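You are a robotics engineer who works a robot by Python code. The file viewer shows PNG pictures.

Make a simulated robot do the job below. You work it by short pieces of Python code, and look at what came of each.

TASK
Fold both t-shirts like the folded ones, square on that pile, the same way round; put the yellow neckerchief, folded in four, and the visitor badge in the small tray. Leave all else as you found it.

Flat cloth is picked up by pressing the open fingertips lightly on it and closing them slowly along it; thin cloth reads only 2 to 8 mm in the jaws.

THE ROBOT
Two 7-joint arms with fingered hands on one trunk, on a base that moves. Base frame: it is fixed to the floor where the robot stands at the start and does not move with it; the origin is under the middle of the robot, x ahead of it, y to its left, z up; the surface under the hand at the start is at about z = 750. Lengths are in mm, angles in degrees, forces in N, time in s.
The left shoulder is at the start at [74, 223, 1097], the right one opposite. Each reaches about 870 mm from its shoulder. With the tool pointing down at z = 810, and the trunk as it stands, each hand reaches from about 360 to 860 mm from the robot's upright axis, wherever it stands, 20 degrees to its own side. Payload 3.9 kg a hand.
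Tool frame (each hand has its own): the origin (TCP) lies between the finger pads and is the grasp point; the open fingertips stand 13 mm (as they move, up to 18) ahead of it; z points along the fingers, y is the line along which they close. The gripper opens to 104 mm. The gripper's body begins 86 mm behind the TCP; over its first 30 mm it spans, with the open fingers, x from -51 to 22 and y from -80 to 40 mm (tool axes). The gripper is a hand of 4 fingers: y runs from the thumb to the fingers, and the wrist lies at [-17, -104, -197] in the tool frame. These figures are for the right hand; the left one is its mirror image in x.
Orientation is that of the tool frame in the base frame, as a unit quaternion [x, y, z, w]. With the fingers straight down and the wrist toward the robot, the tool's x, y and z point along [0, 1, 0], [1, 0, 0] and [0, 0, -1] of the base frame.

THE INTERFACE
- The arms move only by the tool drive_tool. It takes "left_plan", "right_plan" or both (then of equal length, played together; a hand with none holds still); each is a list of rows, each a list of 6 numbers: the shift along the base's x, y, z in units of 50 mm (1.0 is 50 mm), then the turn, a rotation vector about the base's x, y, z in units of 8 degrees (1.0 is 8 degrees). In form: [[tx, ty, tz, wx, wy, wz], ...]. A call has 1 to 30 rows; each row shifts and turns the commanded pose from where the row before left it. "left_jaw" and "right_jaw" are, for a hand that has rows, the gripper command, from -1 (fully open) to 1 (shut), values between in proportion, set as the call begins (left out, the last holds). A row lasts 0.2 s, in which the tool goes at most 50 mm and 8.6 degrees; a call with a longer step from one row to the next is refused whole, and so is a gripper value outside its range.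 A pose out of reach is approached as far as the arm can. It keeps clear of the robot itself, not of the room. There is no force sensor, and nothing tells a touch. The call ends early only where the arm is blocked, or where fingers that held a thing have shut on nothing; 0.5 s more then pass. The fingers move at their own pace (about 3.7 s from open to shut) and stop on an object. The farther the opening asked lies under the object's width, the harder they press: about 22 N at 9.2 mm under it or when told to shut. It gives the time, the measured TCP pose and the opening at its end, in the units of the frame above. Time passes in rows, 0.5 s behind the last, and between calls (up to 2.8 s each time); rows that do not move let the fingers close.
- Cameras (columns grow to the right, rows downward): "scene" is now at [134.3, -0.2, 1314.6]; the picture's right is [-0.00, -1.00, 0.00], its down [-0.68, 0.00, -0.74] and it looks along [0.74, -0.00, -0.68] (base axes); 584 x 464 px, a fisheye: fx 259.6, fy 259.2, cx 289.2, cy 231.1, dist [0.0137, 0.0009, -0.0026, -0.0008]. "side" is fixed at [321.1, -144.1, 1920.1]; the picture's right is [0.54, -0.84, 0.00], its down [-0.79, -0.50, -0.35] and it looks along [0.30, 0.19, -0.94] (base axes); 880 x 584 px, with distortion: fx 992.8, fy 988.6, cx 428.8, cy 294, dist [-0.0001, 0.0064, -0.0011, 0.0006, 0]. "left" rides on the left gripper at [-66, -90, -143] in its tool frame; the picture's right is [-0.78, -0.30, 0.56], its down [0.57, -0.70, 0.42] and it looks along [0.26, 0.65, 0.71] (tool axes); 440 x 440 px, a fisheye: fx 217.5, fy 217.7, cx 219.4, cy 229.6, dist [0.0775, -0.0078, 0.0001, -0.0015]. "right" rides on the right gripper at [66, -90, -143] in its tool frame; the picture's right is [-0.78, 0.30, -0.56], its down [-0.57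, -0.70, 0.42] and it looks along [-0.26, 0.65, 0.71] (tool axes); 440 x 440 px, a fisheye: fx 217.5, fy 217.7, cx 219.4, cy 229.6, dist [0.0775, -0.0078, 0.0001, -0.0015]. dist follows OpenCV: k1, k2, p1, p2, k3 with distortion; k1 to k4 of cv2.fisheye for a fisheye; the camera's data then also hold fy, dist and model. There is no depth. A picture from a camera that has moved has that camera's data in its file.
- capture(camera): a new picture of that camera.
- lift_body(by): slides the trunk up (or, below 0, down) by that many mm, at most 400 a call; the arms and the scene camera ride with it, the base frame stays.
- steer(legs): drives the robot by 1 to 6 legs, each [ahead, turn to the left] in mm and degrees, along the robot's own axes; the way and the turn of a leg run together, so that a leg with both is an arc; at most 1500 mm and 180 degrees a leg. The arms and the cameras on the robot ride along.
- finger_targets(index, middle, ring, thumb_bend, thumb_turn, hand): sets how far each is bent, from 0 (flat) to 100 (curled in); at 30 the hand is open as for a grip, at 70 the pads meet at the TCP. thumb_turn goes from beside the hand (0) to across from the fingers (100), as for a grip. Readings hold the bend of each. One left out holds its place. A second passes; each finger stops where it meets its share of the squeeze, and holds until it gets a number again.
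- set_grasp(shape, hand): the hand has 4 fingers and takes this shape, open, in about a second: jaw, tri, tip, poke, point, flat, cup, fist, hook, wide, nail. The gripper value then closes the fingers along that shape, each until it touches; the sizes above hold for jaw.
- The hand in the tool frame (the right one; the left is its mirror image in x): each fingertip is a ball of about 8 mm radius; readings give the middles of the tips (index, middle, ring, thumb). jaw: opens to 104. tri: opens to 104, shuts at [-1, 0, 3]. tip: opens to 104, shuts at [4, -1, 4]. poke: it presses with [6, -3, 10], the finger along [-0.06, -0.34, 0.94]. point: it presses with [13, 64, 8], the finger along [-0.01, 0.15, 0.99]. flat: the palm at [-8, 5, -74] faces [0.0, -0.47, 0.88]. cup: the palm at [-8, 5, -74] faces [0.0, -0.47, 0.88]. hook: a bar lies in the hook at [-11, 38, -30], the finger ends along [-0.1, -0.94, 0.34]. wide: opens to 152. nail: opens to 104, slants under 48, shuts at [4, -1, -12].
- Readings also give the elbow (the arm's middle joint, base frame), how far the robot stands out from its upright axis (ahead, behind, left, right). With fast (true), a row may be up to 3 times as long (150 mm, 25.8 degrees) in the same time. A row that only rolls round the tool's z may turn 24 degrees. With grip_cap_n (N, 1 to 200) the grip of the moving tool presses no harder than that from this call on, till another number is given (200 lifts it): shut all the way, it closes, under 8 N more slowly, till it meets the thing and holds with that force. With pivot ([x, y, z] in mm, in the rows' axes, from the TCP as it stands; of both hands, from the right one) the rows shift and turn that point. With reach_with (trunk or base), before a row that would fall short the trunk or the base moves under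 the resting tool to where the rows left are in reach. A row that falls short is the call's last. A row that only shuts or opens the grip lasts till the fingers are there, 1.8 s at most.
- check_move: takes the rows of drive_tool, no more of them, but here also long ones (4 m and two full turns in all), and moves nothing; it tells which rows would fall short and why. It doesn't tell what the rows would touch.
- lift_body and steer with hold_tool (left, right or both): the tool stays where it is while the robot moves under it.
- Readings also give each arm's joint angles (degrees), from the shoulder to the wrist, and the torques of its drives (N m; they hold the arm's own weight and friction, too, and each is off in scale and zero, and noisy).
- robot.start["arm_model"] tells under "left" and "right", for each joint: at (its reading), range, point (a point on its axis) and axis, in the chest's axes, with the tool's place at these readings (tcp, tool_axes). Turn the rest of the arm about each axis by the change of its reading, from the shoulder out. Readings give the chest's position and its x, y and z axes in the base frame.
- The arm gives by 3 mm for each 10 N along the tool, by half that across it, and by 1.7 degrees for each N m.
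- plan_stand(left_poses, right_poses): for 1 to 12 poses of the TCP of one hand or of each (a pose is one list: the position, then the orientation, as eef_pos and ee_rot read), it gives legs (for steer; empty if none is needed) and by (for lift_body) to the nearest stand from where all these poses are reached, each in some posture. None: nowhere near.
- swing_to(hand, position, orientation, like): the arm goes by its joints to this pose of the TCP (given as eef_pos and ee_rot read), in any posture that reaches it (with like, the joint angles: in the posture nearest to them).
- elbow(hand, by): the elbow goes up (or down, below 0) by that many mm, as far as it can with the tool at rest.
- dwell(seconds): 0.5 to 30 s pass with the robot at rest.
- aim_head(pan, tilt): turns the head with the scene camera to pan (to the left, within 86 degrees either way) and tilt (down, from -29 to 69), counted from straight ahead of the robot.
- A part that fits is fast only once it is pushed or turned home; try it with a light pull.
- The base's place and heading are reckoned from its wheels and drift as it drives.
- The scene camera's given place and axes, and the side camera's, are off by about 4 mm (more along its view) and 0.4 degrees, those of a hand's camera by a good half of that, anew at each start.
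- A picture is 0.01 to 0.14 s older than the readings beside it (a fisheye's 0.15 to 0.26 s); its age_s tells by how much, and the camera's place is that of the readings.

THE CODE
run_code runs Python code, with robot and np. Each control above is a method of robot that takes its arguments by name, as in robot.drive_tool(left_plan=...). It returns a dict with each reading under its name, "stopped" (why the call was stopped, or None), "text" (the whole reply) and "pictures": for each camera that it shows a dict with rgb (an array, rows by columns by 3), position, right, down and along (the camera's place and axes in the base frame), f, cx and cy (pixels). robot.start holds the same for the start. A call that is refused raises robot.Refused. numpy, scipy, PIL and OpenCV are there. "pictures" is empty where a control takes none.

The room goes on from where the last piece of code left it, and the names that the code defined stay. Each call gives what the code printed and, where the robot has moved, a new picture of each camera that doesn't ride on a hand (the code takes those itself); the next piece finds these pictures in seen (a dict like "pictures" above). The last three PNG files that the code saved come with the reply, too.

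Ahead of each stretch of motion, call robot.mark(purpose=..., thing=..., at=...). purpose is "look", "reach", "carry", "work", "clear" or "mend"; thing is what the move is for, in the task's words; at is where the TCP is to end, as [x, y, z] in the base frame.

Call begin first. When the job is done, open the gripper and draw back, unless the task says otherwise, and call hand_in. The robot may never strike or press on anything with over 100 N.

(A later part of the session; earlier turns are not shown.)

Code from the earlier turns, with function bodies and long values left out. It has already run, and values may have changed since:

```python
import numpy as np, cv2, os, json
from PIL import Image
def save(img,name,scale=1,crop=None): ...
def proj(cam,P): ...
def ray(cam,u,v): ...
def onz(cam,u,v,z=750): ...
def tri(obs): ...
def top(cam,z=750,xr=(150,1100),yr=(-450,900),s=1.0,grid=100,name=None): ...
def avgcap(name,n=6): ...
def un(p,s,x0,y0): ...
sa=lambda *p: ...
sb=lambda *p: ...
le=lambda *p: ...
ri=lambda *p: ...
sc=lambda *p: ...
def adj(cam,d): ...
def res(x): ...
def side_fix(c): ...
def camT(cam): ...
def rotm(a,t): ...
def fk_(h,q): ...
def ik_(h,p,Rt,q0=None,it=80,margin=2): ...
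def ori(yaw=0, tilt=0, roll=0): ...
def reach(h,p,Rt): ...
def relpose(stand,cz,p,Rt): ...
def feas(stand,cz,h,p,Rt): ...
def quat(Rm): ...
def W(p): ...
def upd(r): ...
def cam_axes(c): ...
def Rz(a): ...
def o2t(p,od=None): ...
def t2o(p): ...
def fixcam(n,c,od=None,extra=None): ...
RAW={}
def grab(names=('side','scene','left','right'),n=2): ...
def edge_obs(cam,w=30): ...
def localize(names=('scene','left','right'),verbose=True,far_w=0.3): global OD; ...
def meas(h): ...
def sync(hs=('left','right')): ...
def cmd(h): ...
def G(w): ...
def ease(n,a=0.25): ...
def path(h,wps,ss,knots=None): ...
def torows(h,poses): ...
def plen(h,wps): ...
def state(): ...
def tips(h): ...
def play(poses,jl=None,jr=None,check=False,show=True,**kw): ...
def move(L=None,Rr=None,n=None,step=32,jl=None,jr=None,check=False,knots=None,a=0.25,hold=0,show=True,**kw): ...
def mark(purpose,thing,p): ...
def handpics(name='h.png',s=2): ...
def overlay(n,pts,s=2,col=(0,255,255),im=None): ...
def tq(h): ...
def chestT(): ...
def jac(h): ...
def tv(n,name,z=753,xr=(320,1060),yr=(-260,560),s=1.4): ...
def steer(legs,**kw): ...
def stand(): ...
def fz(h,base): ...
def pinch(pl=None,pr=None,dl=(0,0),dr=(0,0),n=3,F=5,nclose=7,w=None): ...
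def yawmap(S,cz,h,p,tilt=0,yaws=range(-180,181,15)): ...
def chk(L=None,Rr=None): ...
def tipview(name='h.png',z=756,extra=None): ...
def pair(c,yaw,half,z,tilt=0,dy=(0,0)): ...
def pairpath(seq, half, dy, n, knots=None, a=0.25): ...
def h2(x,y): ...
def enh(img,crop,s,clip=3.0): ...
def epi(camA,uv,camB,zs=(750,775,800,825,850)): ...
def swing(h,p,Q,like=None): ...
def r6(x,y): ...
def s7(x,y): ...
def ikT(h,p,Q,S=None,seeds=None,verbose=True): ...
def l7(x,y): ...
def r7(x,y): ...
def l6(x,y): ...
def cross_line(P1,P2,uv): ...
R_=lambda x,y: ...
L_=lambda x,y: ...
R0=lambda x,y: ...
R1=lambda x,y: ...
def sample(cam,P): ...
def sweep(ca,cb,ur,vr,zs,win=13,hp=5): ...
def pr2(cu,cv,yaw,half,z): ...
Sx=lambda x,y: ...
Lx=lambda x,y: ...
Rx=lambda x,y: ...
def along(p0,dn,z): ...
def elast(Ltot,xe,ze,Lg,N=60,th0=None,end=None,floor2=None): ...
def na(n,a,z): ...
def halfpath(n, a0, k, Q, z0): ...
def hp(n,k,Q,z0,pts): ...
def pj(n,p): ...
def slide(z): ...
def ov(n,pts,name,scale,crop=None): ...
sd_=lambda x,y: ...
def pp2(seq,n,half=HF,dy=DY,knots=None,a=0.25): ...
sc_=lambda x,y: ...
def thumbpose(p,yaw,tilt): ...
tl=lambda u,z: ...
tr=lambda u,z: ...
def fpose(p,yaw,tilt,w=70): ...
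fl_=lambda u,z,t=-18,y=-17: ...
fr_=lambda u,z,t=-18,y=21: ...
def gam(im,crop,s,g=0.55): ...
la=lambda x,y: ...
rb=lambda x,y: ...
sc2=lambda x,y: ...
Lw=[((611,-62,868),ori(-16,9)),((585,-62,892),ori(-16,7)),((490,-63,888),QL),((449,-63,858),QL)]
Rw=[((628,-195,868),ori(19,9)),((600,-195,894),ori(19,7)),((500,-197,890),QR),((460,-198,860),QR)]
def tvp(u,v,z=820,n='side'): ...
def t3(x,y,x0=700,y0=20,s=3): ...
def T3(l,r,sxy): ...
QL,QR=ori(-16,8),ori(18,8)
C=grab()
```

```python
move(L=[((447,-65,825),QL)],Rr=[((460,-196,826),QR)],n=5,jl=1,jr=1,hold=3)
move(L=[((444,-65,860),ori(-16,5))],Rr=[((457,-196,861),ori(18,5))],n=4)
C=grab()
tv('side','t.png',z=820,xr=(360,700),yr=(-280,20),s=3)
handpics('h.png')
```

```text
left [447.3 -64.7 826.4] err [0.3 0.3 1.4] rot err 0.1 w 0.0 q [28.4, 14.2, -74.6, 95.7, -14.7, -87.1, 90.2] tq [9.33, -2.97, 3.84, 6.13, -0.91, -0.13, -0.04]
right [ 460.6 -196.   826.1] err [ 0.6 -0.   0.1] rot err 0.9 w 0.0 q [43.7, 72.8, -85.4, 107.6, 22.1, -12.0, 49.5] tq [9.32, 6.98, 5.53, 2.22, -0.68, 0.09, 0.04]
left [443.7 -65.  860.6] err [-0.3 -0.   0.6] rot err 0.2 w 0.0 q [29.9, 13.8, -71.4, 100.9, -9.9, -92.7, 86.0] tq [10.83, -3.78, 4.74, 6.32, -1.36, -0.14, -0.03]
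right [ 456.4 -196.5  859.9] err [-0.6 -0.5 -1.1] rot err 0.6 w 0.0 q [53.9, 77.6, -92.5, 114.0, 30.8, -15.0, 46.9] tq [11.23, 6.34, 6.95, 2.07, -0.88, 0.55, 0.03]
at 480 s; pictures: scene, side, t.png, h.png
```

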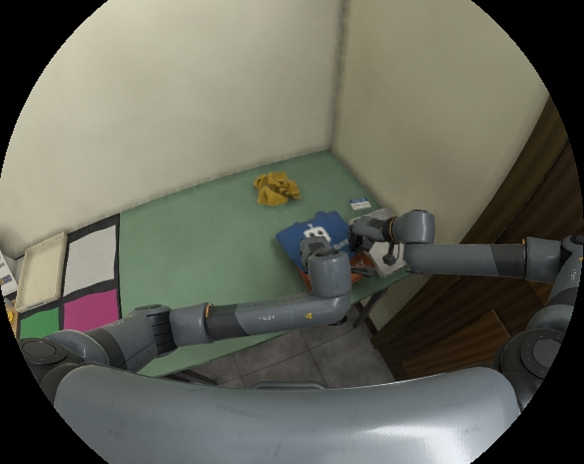

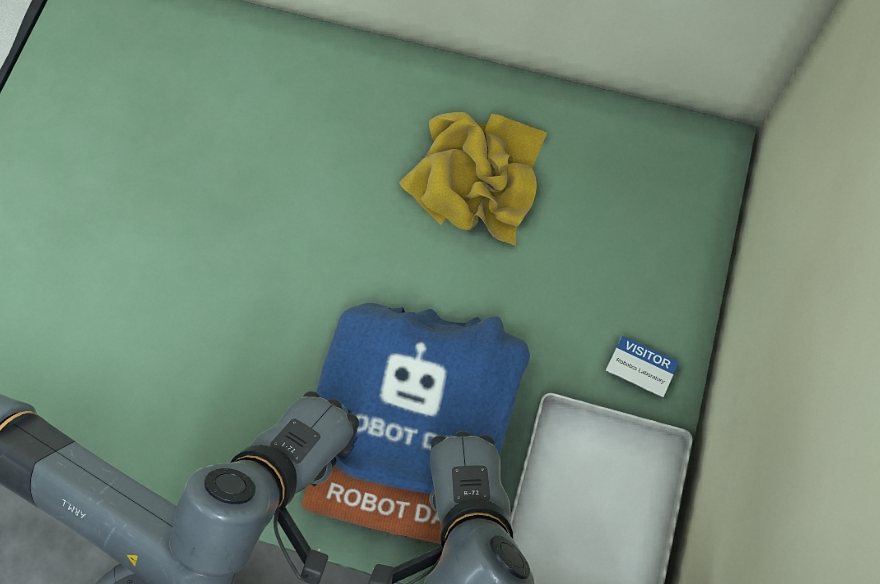

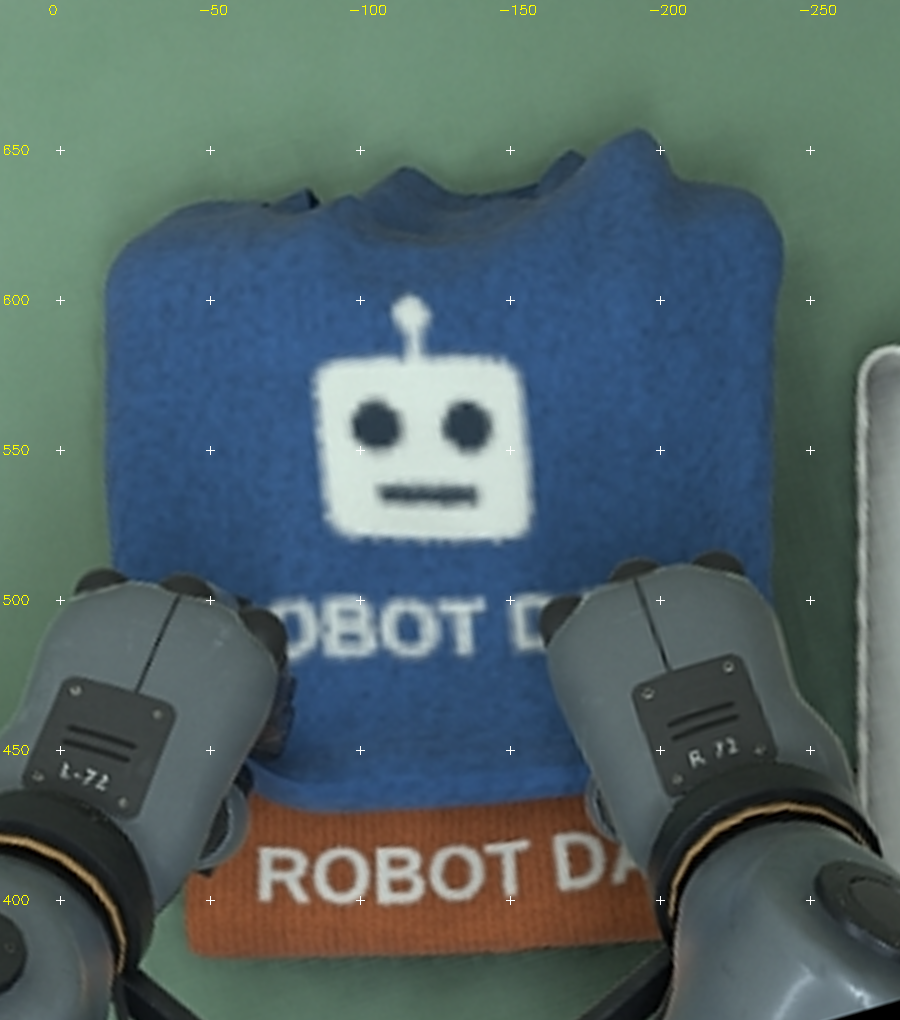

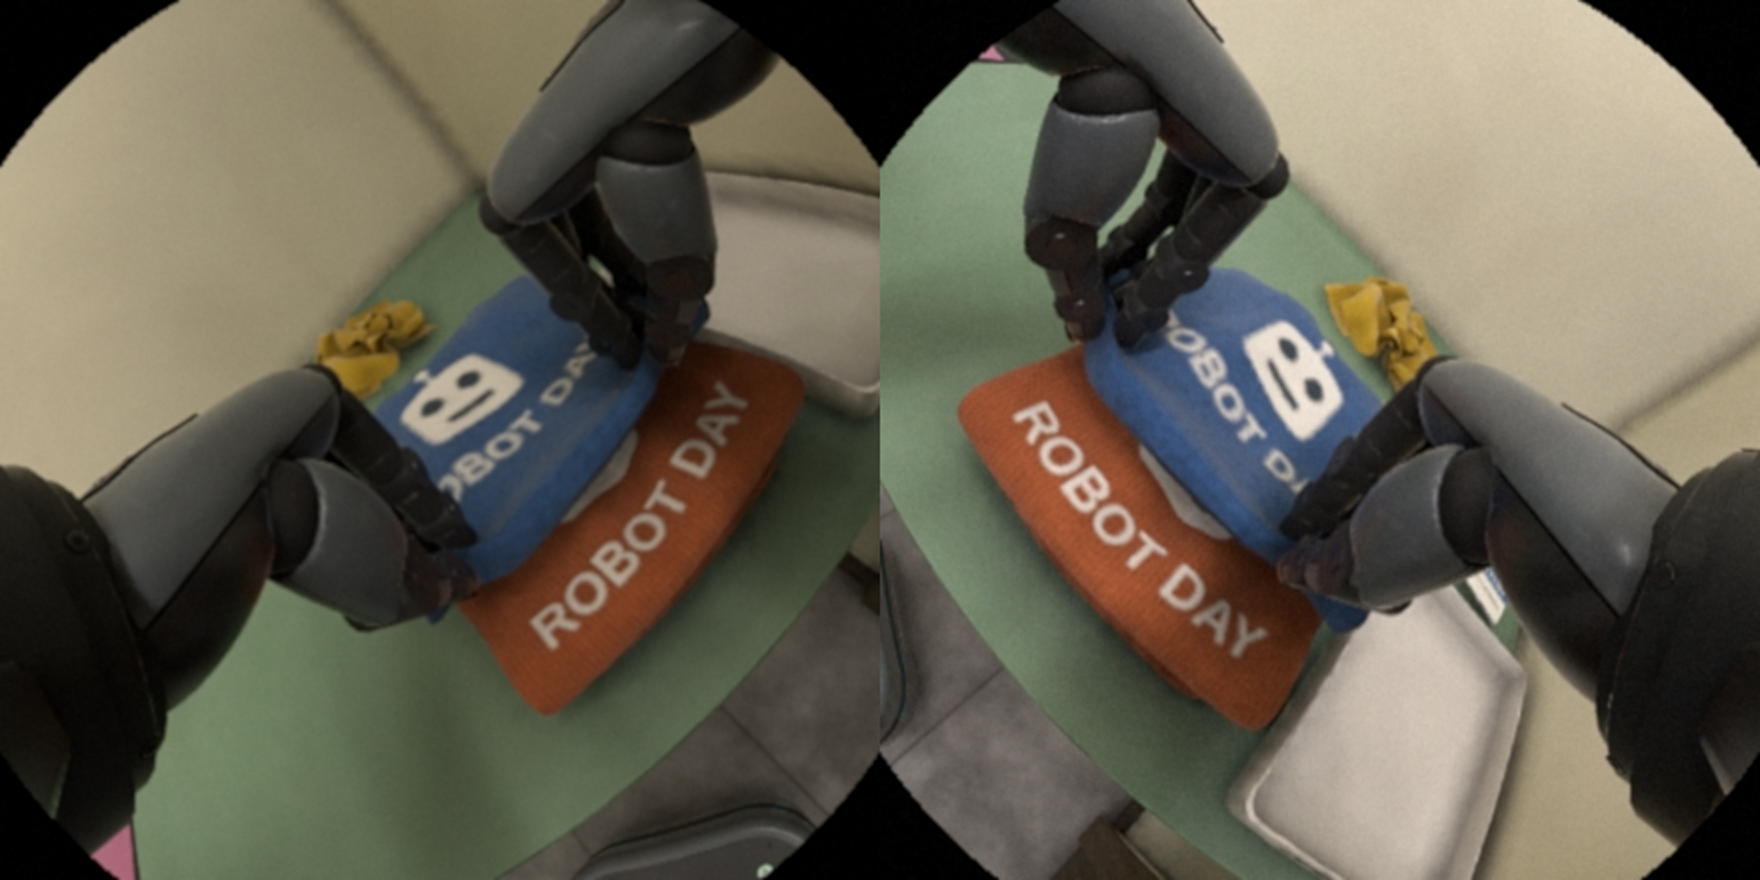

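```python
move(L=[((404,-66,862),ori(-16,3))],Rr=[((416,-197,863),ori(18,3))],n=8)
C=grab()
tv('side','t.png',z=820,xr=(360,700),yr=(-280,20),s=3)
handpics('h.png')
```

```text
left [404.2 -66.3 862.4] err [ 0.2 -0.3  0.4] rot err 0.2 w 0.0 q [27.7, 11.1, -73.5, 102.8, -11.1, -96.7, 86.7] tq [9.18, -4.17, 4.03, 6.71, -1.43, -0.05, 0.04]
right [ 415.8 -197.8  862.4] err [-0.2 -0.8 -0.6] rot err 0.5 w 0.0 q [52.2, 83.6, -93.2, 120.4, 29.6, -16.2, 46.7] tq [9.35, 6.06, 6.84, 2.43, -1.0, 0.31, 0.06]
at 483 s; pictures: scene, side, t.png, h.png
```

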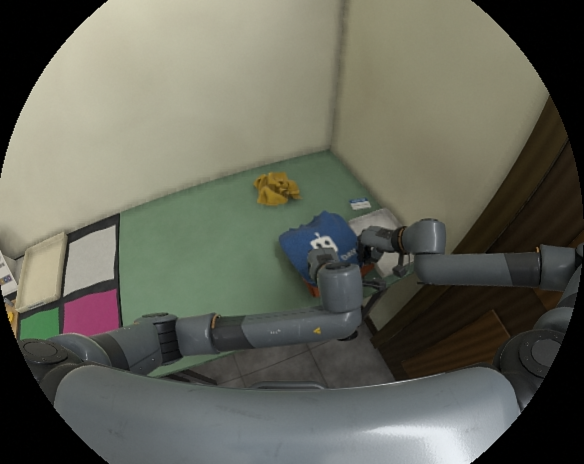

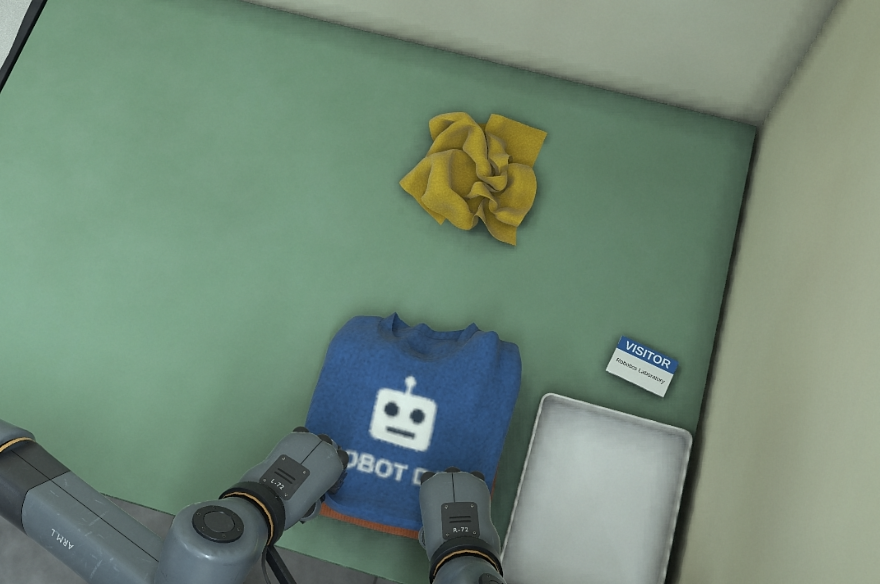

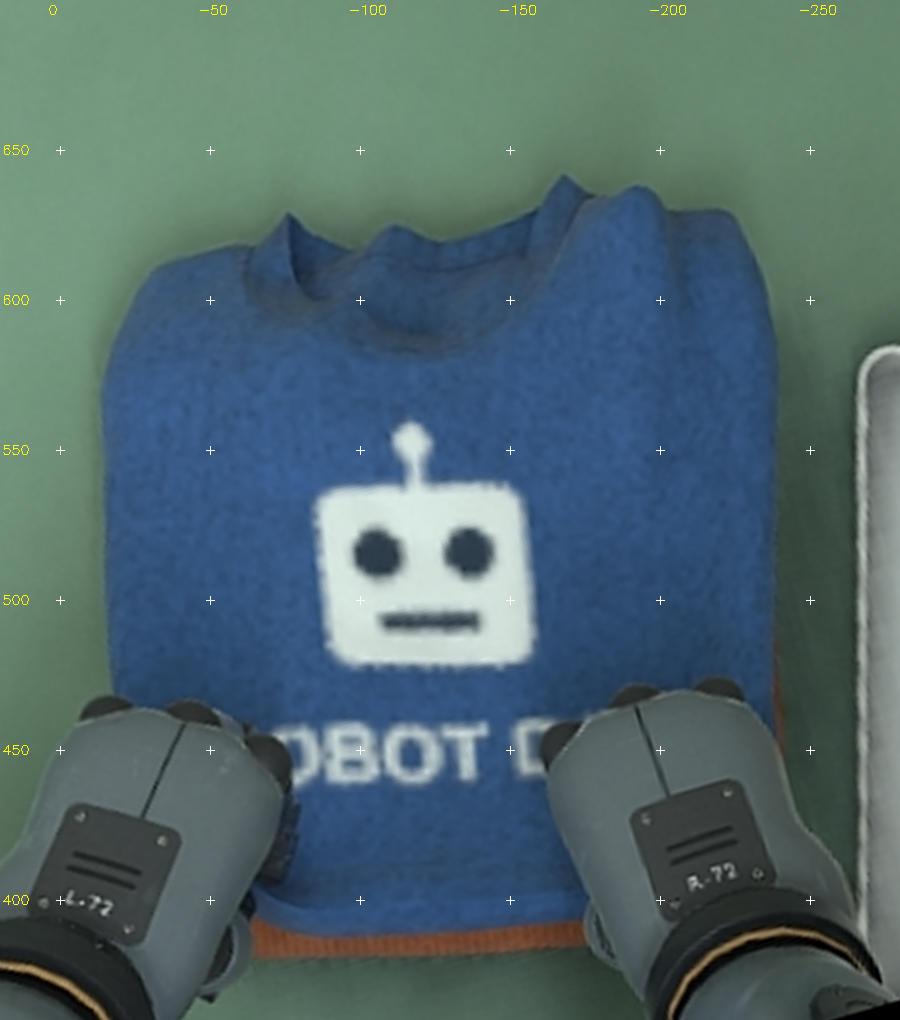

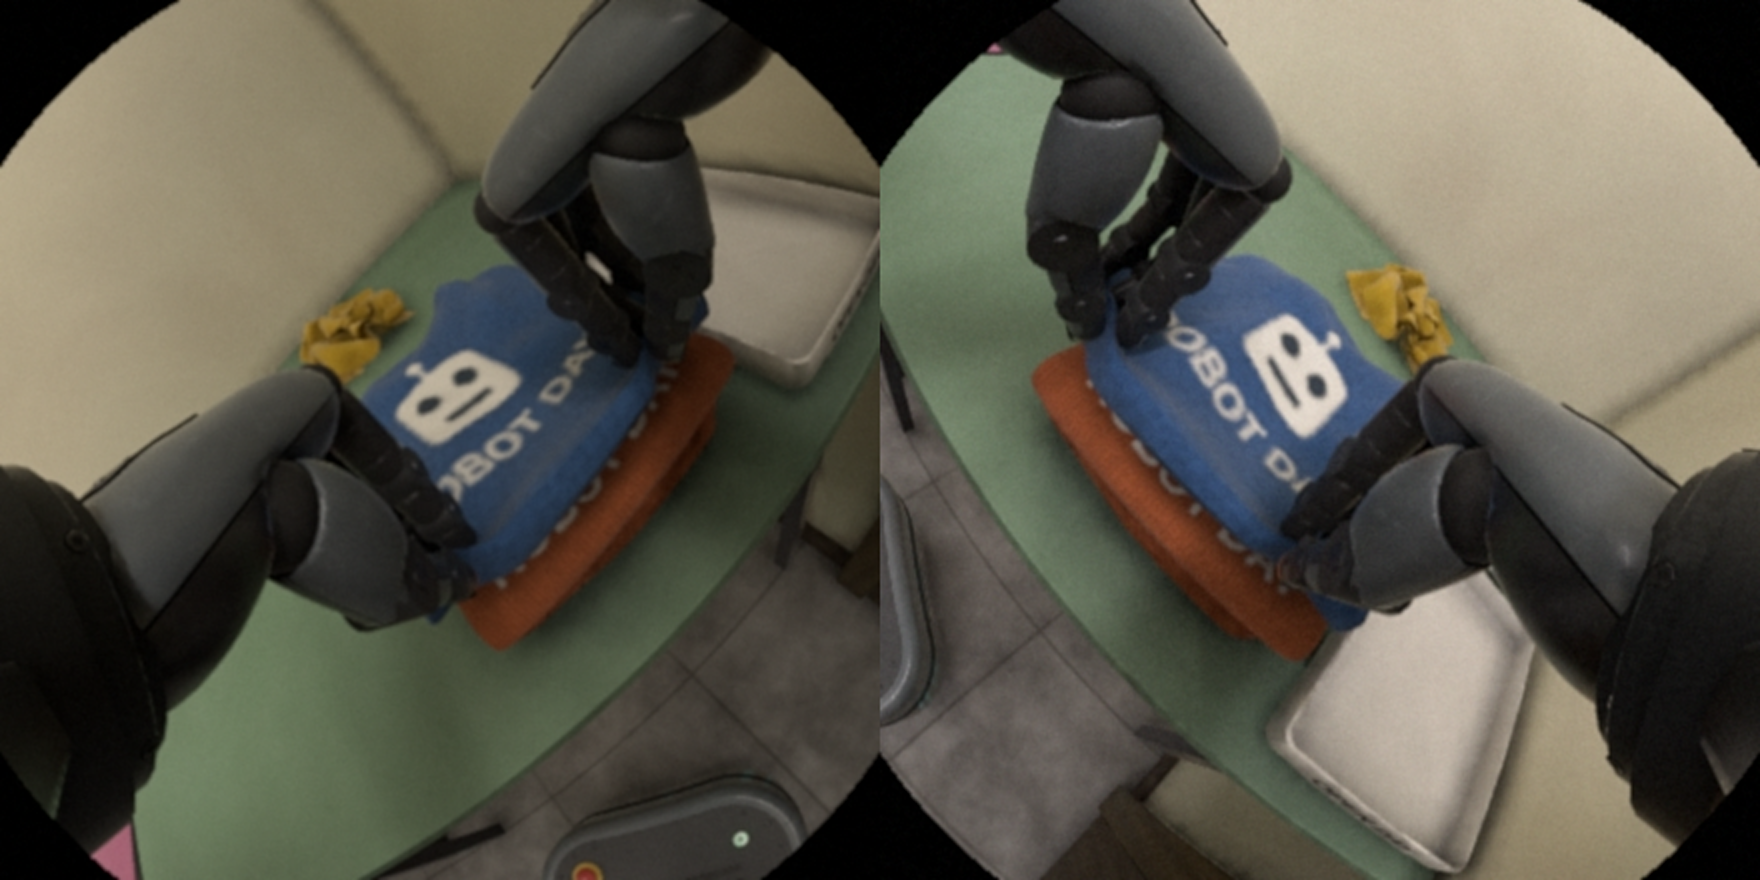

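```python
move(L=[((400,-66,834),ori(-16,3))],Rr=[((412,-197,835),ori(18,3))],n=4)
mark('clear','blue t-shirt',(400,-130,880))
move(L=[((399,-66,835),None)],Rr=[((411,-197,836),None)],n=4,jl=G(30),jr=G(30),hold=6)
C=grab()
tv('side','t.png',z=820,xr=(340,680),yr=(-280,20),s=3)
handpics('h.png')
```

```text
left [399.4 -65.6 834.2] err [-0.6  0.4  0.2] rot err 0.2 w 0.0 q [26.3, 11.1, -75.3, 99.4, -12.6, -93.3, 88.9] tq [8.59, -4.51, 3.93, 6.49, -1.37, 0.02, 0.03]
right [ 411.7 -197.   834.4] err [-0.3 -0.  -0.6] rot err 0.5 w 0.0 q [47.7, 80.7, -92.2, 116.5, 22.2, -14.5, 51.2] tq [8.94, 7.14, 6.82, 2.46, -0.89, 0.44, 0.07]
left [398.6 -65.4 836. ] err [-0.4  0.6  1. ] rot err 0.1 w 31.7 q [26.3, 11.0, -75.3, 99.7, -12.6, -93.6, 88.7] tq [9.58, -4.94, 4.12, 6.39, -1.44, 0.13, 0.08]
right [ 410.7 -197.1  835.2] err [-0.3 -0.1 -0.8] rot err 0.5 w 29.9 q [47.7, 80.9, -92.2, 116.7, 22.3, -14.5, 51.2] tq [9.56, 6.37, 6.8, 3.42, -0.86, 0.59, 0.05]
at 487 s; pictures: scene, side, t.png, h.png
```

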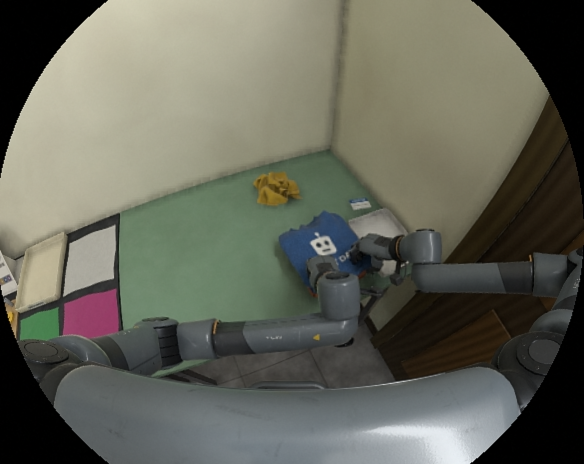

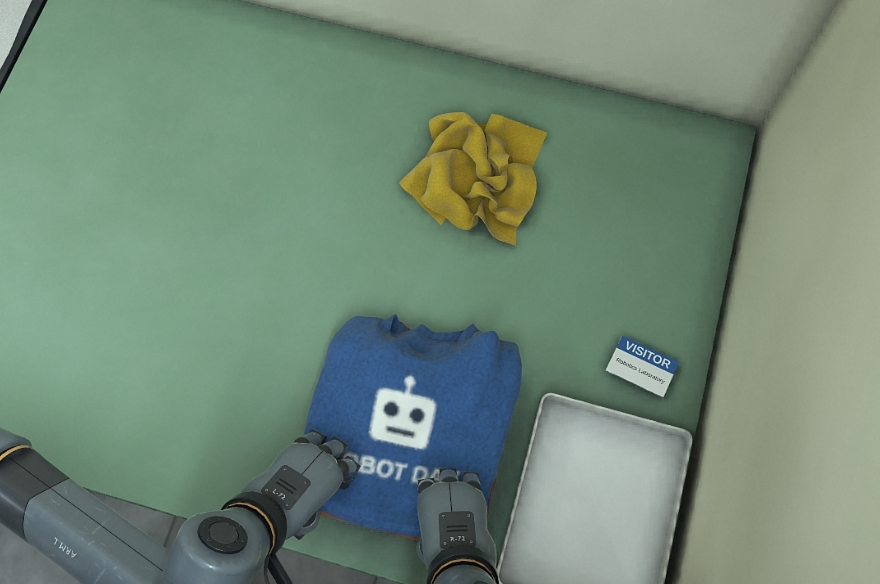

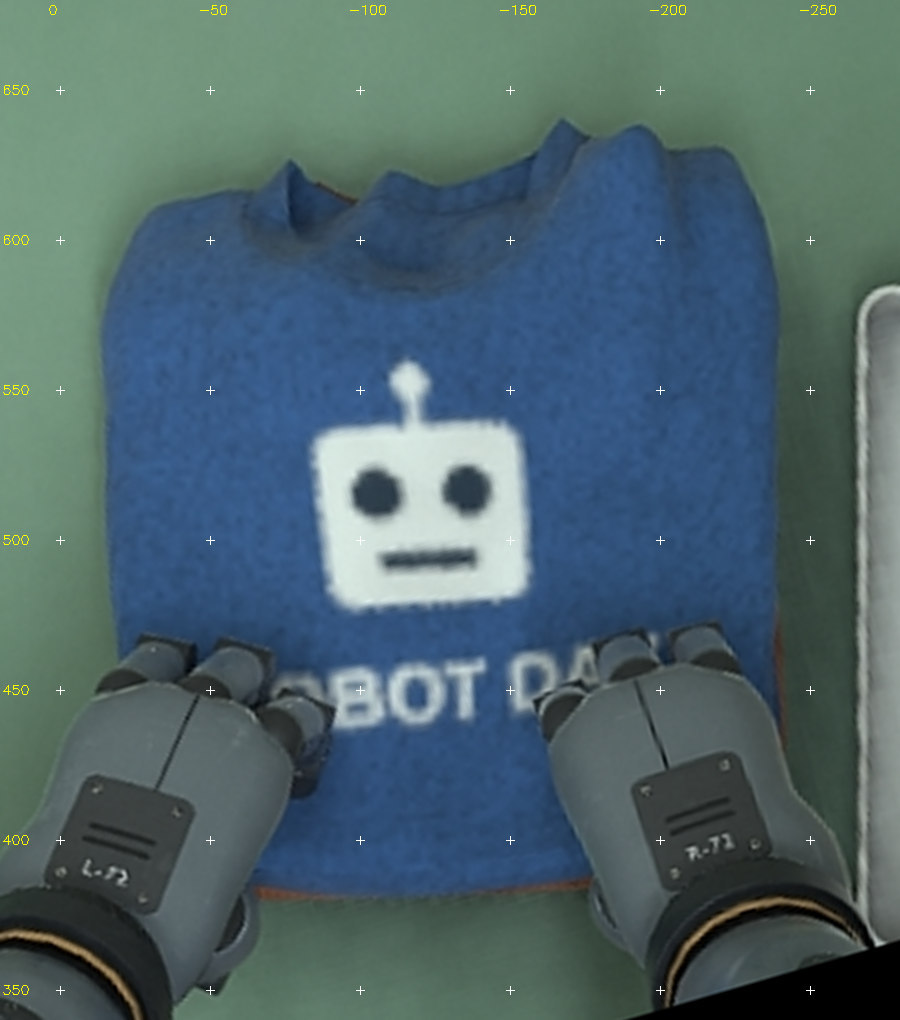

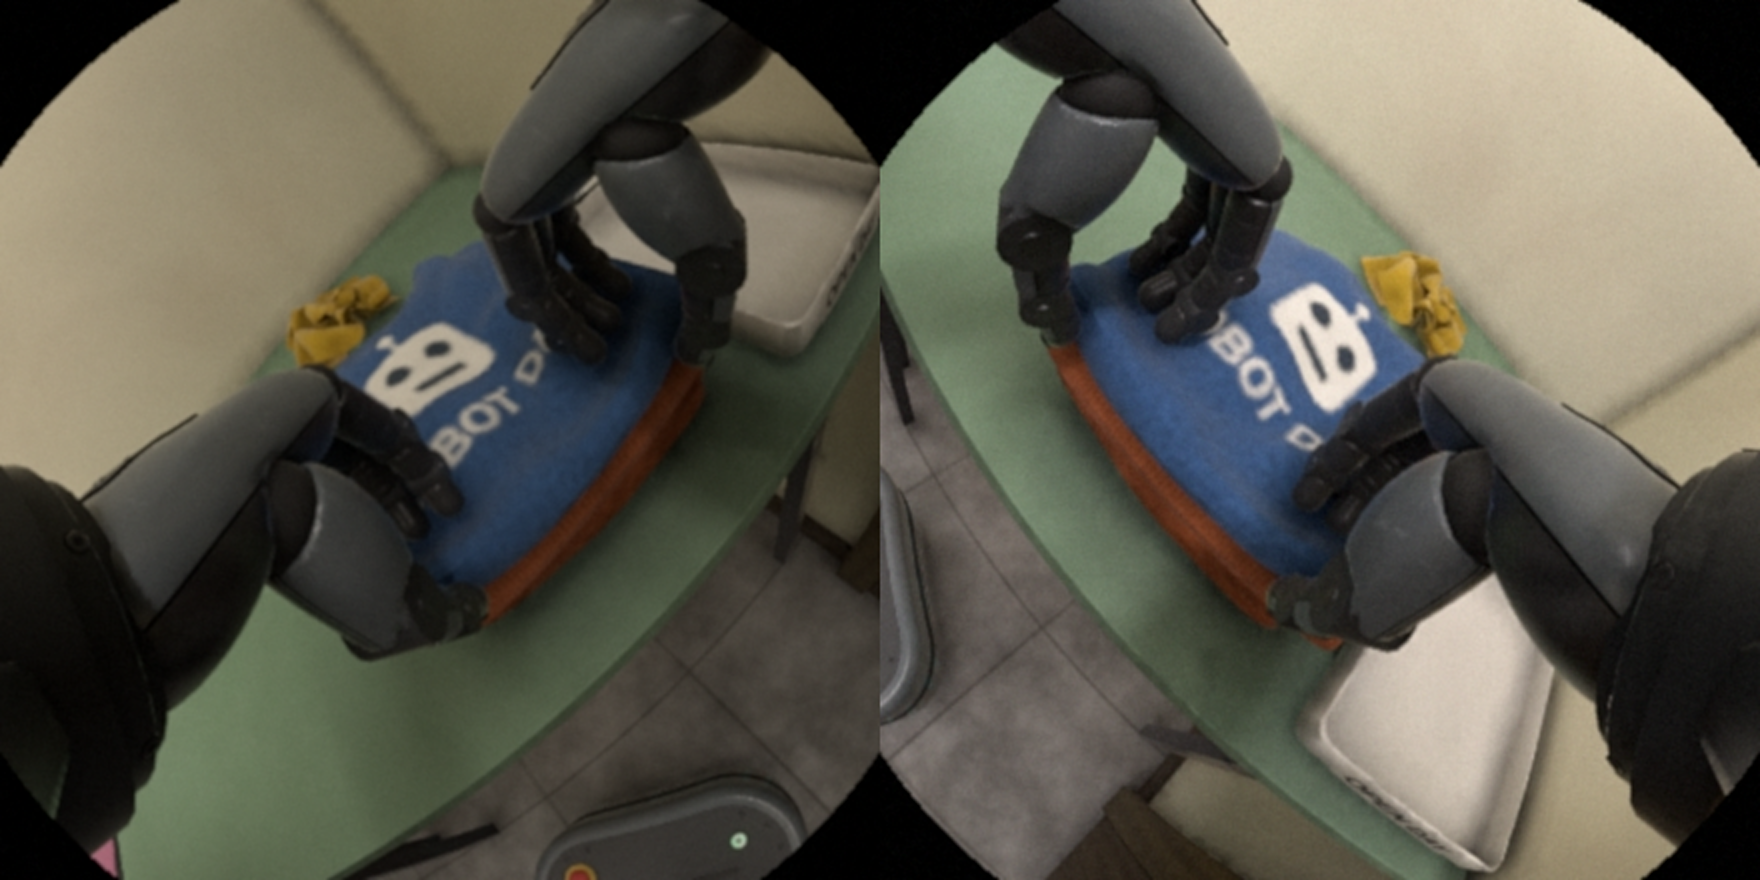

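```python
C=grab(n=8)
Image.fromarray(gam(C['side']['rgb'],(385,95,565,260),7,0.8)).save('a.png')
tv('side','t.png',z=760,xr=(750,1000),yr=(-230,20),s=4.5)
im=gam(C['right']['rgb'],(210,360,330,440),8,0.7); Image.fromarray(im).rotate(35,expand=True).save('b.png')
```

```text
at 487 s; pictures: a.png, t.png, b.png
```

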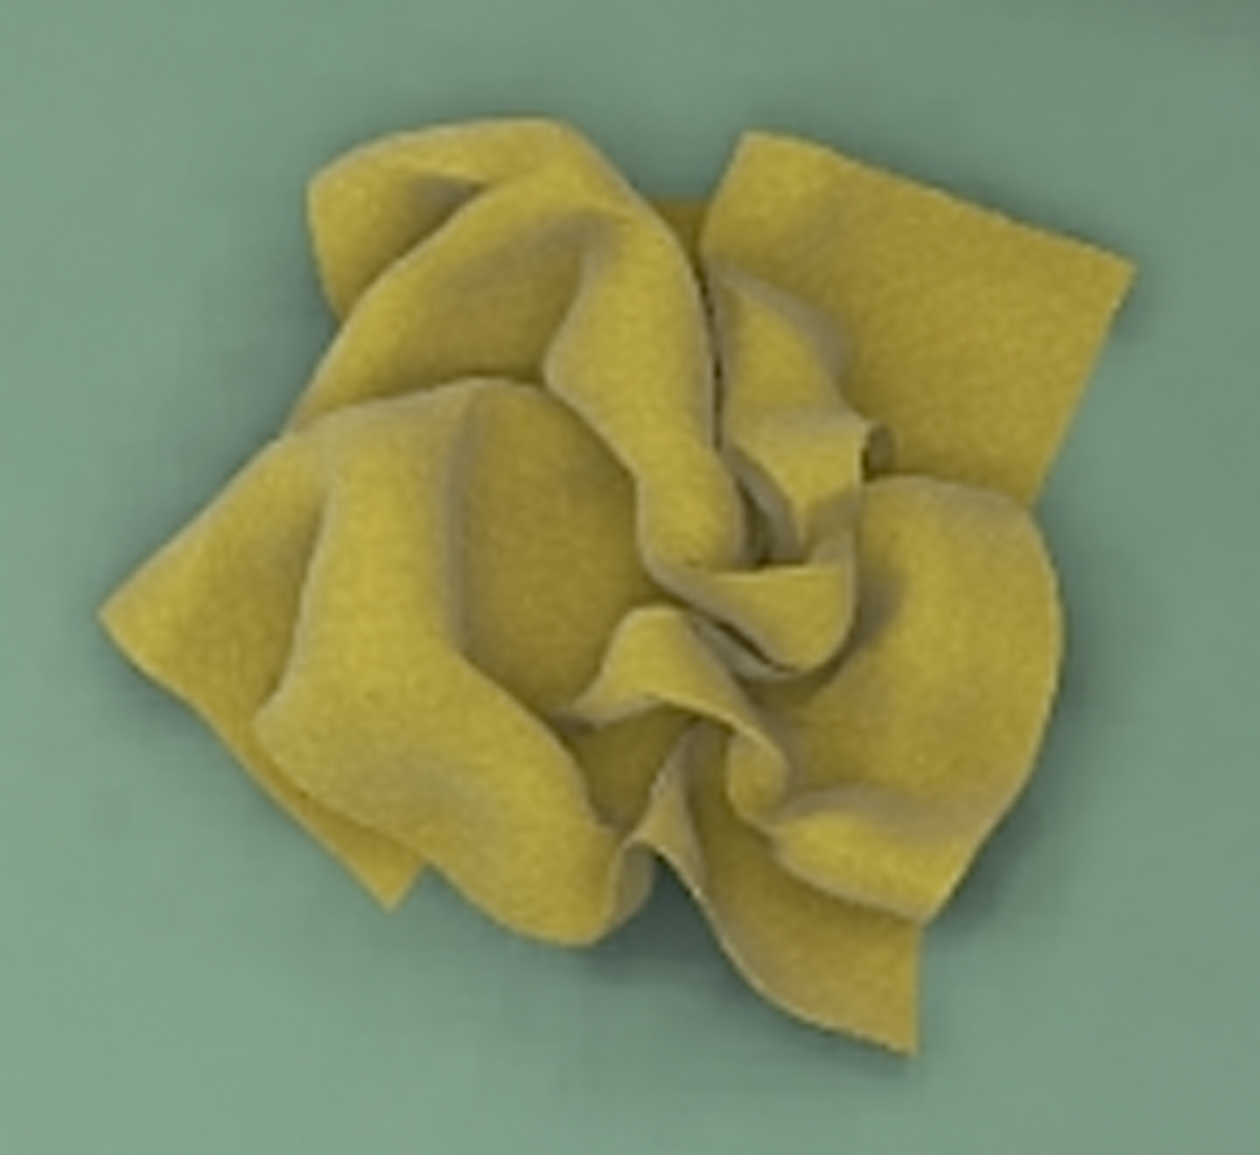

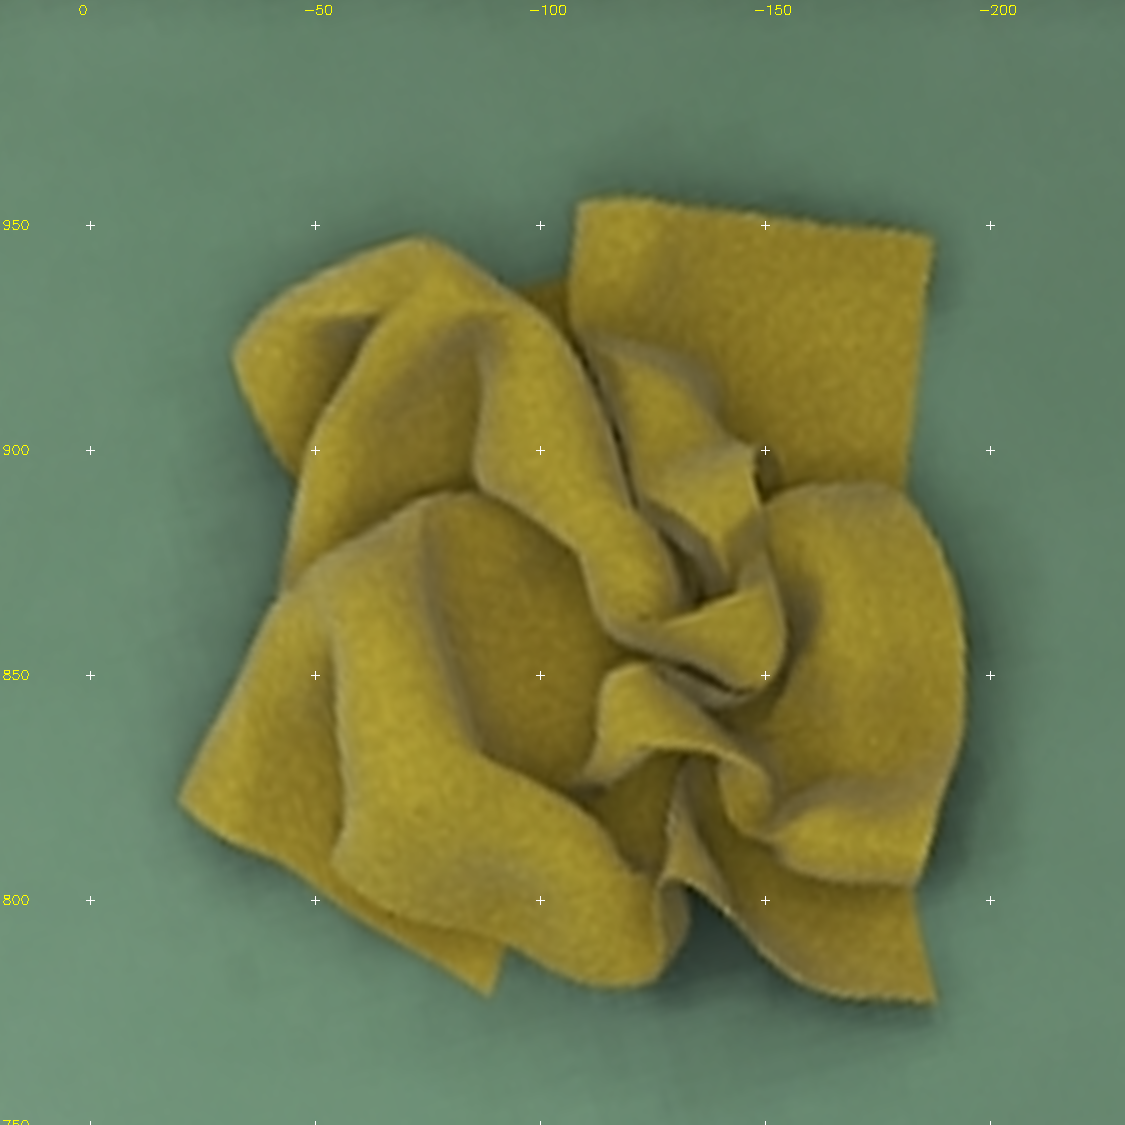

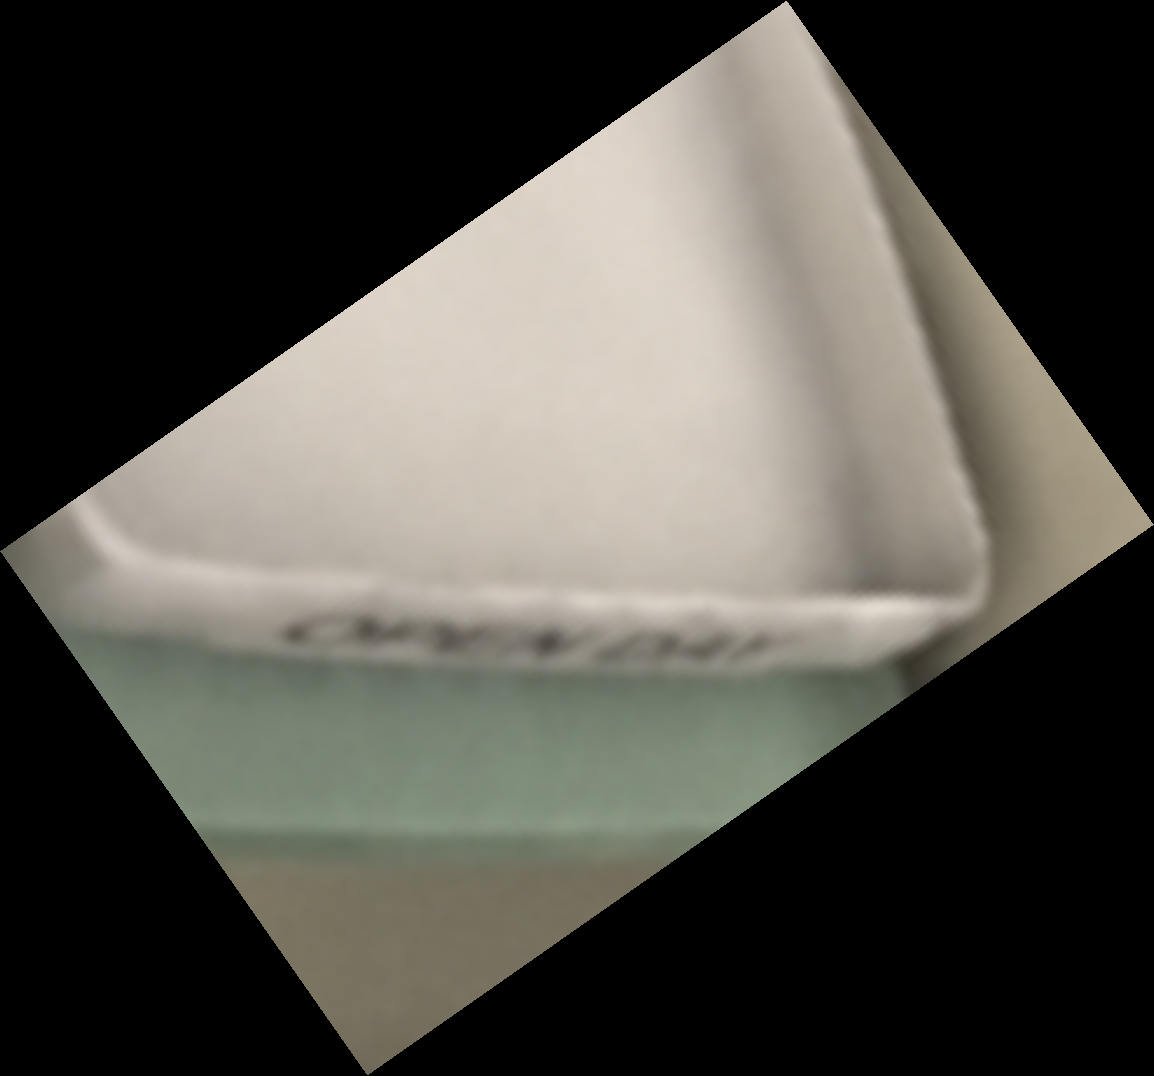

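```python
S2=(161,164,0)
for cz in (1248,1208,1188):
    print(cz)
    for h,p,Q in [('left',(825,-28,762),ori(-50,0)),('left',(825,-28,762),ori(-30,0)),('right',(785,-178,762),ori(20,0)),
              ('left',(640,345,1100),ori(-40,0)),('right',(640,55,1100),ori(20,0)),('left',(600,345,762),ori(-40,0)),('right',(600,55,762),ori(20,0)),
              ('left',(780,345,920),ori(-40,0)),('right',(780,55,920),ori(20,0)),('left',(660,345,762),ori(-90,0)),('right',(660,55,762),ori(-90,0)),('right',(660,55,762),ori(90,0))]:
        q=feas(S2,cz,h,np.array(p,float),Q); print(h,p,None if q is None else np.round(q))
```

```text
1248
left (825, -28, 762) None
left (825, -28, 762) None
right (785, -178, 762) [ 17.  24.  -4.  73.  38. -54. -22.]
left (640, 345, 1100) [  21.   35.   -2.  137.   56. -104.    7.]
right (640, 55, 1100) [  26.   22.  -20.  137.   26. -112.   28.]
left (600, 345, 762) [-11.  33. -25. 115.  32. -53. -12.]
right (600, 55, 762) [-13.  17. -33. 112.  -2. -56.  16.]
left (780, 345, 920) [ 25.  32. -20.  99.  47. -72. -10.]
right (780, 55, 920) [ 23.  14. -21.  99.  16. -77.  12.]
left (660, 345, 762) [ 16.  34. -25.  89.  72. -75. -70.]
right (660, 55, 762) [  15.  -14.  -23.   66.  -38. -104.  119.]
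right (660, 55, 762) [ 16.  23. -26.  90.  61. -77. -65.]
1208
left (825, -28, 762) None
left (825, -28, 762) None
right (785, -178, 762) [ 16.  25.  -2.  80.  37. -60. -20.]
left (640, 345, 1100) [  27.   34.    0.  136.   60. -110.   10.]
right (640, 55, 1100) [  35.   33.  -19.  138.   41. -112.   38.]
left (600, 345, 762) [-11.  34. -23. 121.  32. -59. -11.]
right (600, 55, 762) [-12.  18. -33. 118.  -1. -62.  15.]
left (780, 345, 920) [ 27.  33. -18. 102.  48. -77.  -8.]
right (780, 55, 920) [ 26.  14. -20. 102.  17. -83.  12.]
left (660, 345, 762) [ 15.  35. -22.  96.  72. -79. -65.]
right (660, 55, 762) [  15.  -14.  -24.   73.  -39. -109.  115.]
right (660, 55, 762) [ 16.  23. -23.  96.  60. -82. -61.]
1188
left (825, -28, 762) None
left (825, -28, 762) None
right (785, -178, 762) [ 16.  25.  -1.  83.  36. -64. -19.]
left (640, 345, 1100) [  31.   34.    2.  135.   62. -112.   12.]
right (640, 55, 1100) [  39.   36.  -19.  138.   46. -112.   42.]
left (600, 345, 762) [-11.  34. -21. 124.  33. -62. -10.]
right (600, 55, 762) [-12.  18. -33. 121.  -0. -66.  15.]
left (780, 345, 920) [ 28.  34. -17. 103.  49. -79.  -7.]
right (780, 55, 920) [ 28.  14. -19. 103.  17. -86.  12.]
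left (660, 345, 762) [ 15.  36. -21.  99.  72. -81. -63.]
right (660, 55, 762) [  16.  -14.  -24.   76.  -39. -112.  113.]
right (660, 55, 762) [ 16.  23. -22.  99.  60. -84. -59.]
at 487 s; pictures: none, as the robot has not moved
```

```python
for S2 in [(165,150,-8),(165,150,-13),(150,150,-15),(170,160,-10),(165,120,-8)]:
  for cz in (1248,1188):
    o=[]
    for h,p,Q in [('left',(828,-30,762),ori(-50,0)),('left',(828,-30,762),ori(-30,0)),('left',(828,-30,762),ori(-40,8)),('right',(785,-178,762),ori(20,0)),
              ('left',(700,360,1090),ori(-40,0)),('right',(700,70,1090),ori(20,0)),('left',(620,360,762),ori(-40,0)),('right',(620,70,762),ori(20,0)),('left',(800,360,920),ori(-40,0)),('left',(690,370,762),ori(-90,0))]:
        q=feas(S2,cz,h,np.array(p,float),Q); o.append(None if q is None else (int(q[3]),int(q[5])))
    print(S2,cz,o)
```

```text
(165, 150, -8) 1248 [None, (21, -32), (36, -27), (66, -52), (129, -101), (116, -105), (116, -51), (102, -57), (100, -73), (87, -77)]
(165, 150, -8) 1188 [(45, -44), (47, -48), (54, -39), (77, -61), (128, -110), (117, -108), (125, -60), (111, -67), (104, -81), (96, -83)]
(165, 150, -13) 1248 [(39, -37), (40, -40), (48, -31), (60, -50), (132, -103), (111, -102), (118, -50), (98, -56), (104, -74), (90, -77)]
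(165, 150, -13) 1188 [(56, -48), (56, -52), (62, -42), (71, -59), (131, -112), (112, -105), (127, -59), (108, -66), (108, -82), (99, -84)]
(150, 150, -15) 1248 [(35, -36), (37, -39), (46, -30), (50, -47), (130, -103), (106, -100), (116, -50), (94, -56), (102, -74), (88, -77)]
(150, 150, -15) 1188 [(53, -47), (54, -51), (61, -41), (63, -57), (129, -112), (107, -102), (126, -59), (103, -66), (106, -82), (97, -84)]
(170, 160, -10) 1248 [(25, -33), (29, -36), (40, -29), (65, -52), (132, -102), (115, -105), (117, -50), (102, -56), (103, -73), (90, -76)]
(170, 160, -10) 1188 [(49, -46), (50, -50), (57, -40), (75, -61), (131, -111), (116, -107), (127, -60), (111, -66), (107, -81), (99, -83)]
(165, 120, -8) 1248 [(35, -36), (38, -39), (46, -30), (69, -51), (128, -102), (113, -104), (115, -52), (99, -57), (99, -74), (85, -79)]
(165, 120, -8) 1188 [(53, -47), (55, -50), (61, -41), (79, -61), (126, -110), (115, -107), (124, -61), (109, -67), (103, -81), (94, -85)]
at 487 s; pictures: none, as the robot has not moved
```

```python
def rel(S,p):
    c_,s_=np.cos(np.radians(S[2])),np.sin(np.radians(S[2])); d=np.array(p[:2],float)-S[:2]
    return np.array([c_*d[0]+s_*d[1],-s_*d[0]+c_*d[1]])
def unrel(S,x):
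    c_,s_=np.cos(np.radians(S[2])),np.sin(np.radians(S[2]))
    return np.array([S[0]+c_*x[0]-s_*x[1],S[1]+s_*x[0]+c_*x[1]])
S0_=stand(); S2=np.array([158,152,-13.])
a_=unrel(S0_,rel(S2,(800,-10))); b_=unrel(S0_,rel(S2,(765,-185))); print(a_,b_)
dyaw=S0_[2]-S2[2]
Lw=[((399,-66,872),None),((500,-70,912),ori(-32,2)),((*a_,905),ori(-45+dyaw,0))]
Rw=[((411,-197,872),None),((480,-215,912),ori(15,2)),((*b_,905),ori(20+dyaw,0))]
mark('reach','yellow neckerchief',(805,-105,762))
if chk(Lw,Rw):
    move(L=Lw,Rr=Rw,n=11,knots=[0,0.2,0.55,1])
    r=steer([[118,10.3]]); print(r['stopped'])
    C=grab(); localize(); C={n:fixcam(n,RAW[n]) for n in RAW}; sync(); print(stand()); state()
    tv('side','t.png',z=825,xr=(340,680),yr=(-280,20),s=3)
    handpics('h.png')
    save(C['scene']['rgb'],'scene.png',1.8)
```

```text
[648.88 -86.46] [ 583.22 -252.4 ]
Traceback (most recent call last):
  File "code186", line 13, in <module>
    if chk(Lw,Rw):
       ~~~^^^^^^^
  File "code27", line 5, in chk
    if w is not None: a[h+'_plan']=torows(h,[(np.array(p,float),Q) for p,Q in w])[0]
                                   ~~~~~~^^^^^^^^^^^^^^^^^^^^^^^^^^^^^^^^^^^^^^^^
  File "code13", line 25, in torows
    po=t2o(pt); Ro=Rz(OD[2]).T@Rt
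                   ~~~~~~~~~~~^~~
ValueError: matmul: Input operand 1 does not have enough dimensions (has 0, gufunc core with signature (n?,k),(k,m?)->(n?,m?) requires 1)
at 487 s; pictures: none, as the robot has not moved
```

```python
Lw[0]=((399,-66,872),ori(-17,3)); Rw[0]=((411,-197,872),ori(18,3))
if chk(Lw,Rw):
    move(L=Lw,Rr=Rw,n=12,knots=[0,0.2,0.55,1])
    r=steer([[118,10.3]]); print(r['stopped'])
    C=grab(); localize(); C={n:fixcam(n,RAW[n]) for n in RAW}; sync(); print(stand()); state()
    tv('side','t.png',z=825,xr=(340,680),yr=(-280,20),s=3)
    handpics('h.png')
    save(C['scene']['rgb'],'scene.png',1.8)
```

```text
every row is in reach
left [648.1 -87.  905.1] err [-0.7 -0.5  0.1] rot err 0.3 w 31.7 q [50.3, 25.3, -55.1, 80.8, 39.0, -57.5, 27.8] tq [18.07, 2.77, 7.29, 4.84, -1.04, 0.6, 0.02]
right [ 583.8 -252.4  904.6] err [ 0.6 -0.  -0.4] rot err 0.6 w 29.9 q [80.1, 60.7, -104.5, 90.8, 78.1, -21.0, 24.2] tq [16.08, 5.55, 7.8, -0.3, -1.0, 0.71, 0.07]
None
OD [  1.64   2.17 -16.29]
scene {'near': (41, -0.0), 'far': (24, -3.4), 'left': (15, -0.3), 'right': (11, -2.7)}
left {'far': (3, -2.1)}
right {'far': (6, 8.9)}
[ 154.92  152.42  -12.96 1248.3 ]
left [795.9  -9.4 903.8] err [0. 0. 0.] rot err 0.0 w 31.7 q [50.2, 25.4, -55.1, 80.9, 38.9, -57.6, 27.8] tq [18.14, 2.64, 7.42, 4.71, -0.97, 0.66, 0.0]
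right [ 760.7 -185.   902.3] err [0. 0. 0.] rot err 0.0 w 29.9 q [80.0, 60.9, -104.4, 90.9, 77.8, -20.9, 24.4] tq [16.77, 4.98, 8.13, -0.59, -0.93, 0.62, 0.0]
at 491 s; pictures: scene, side, t.png, h.png, scene.png
```

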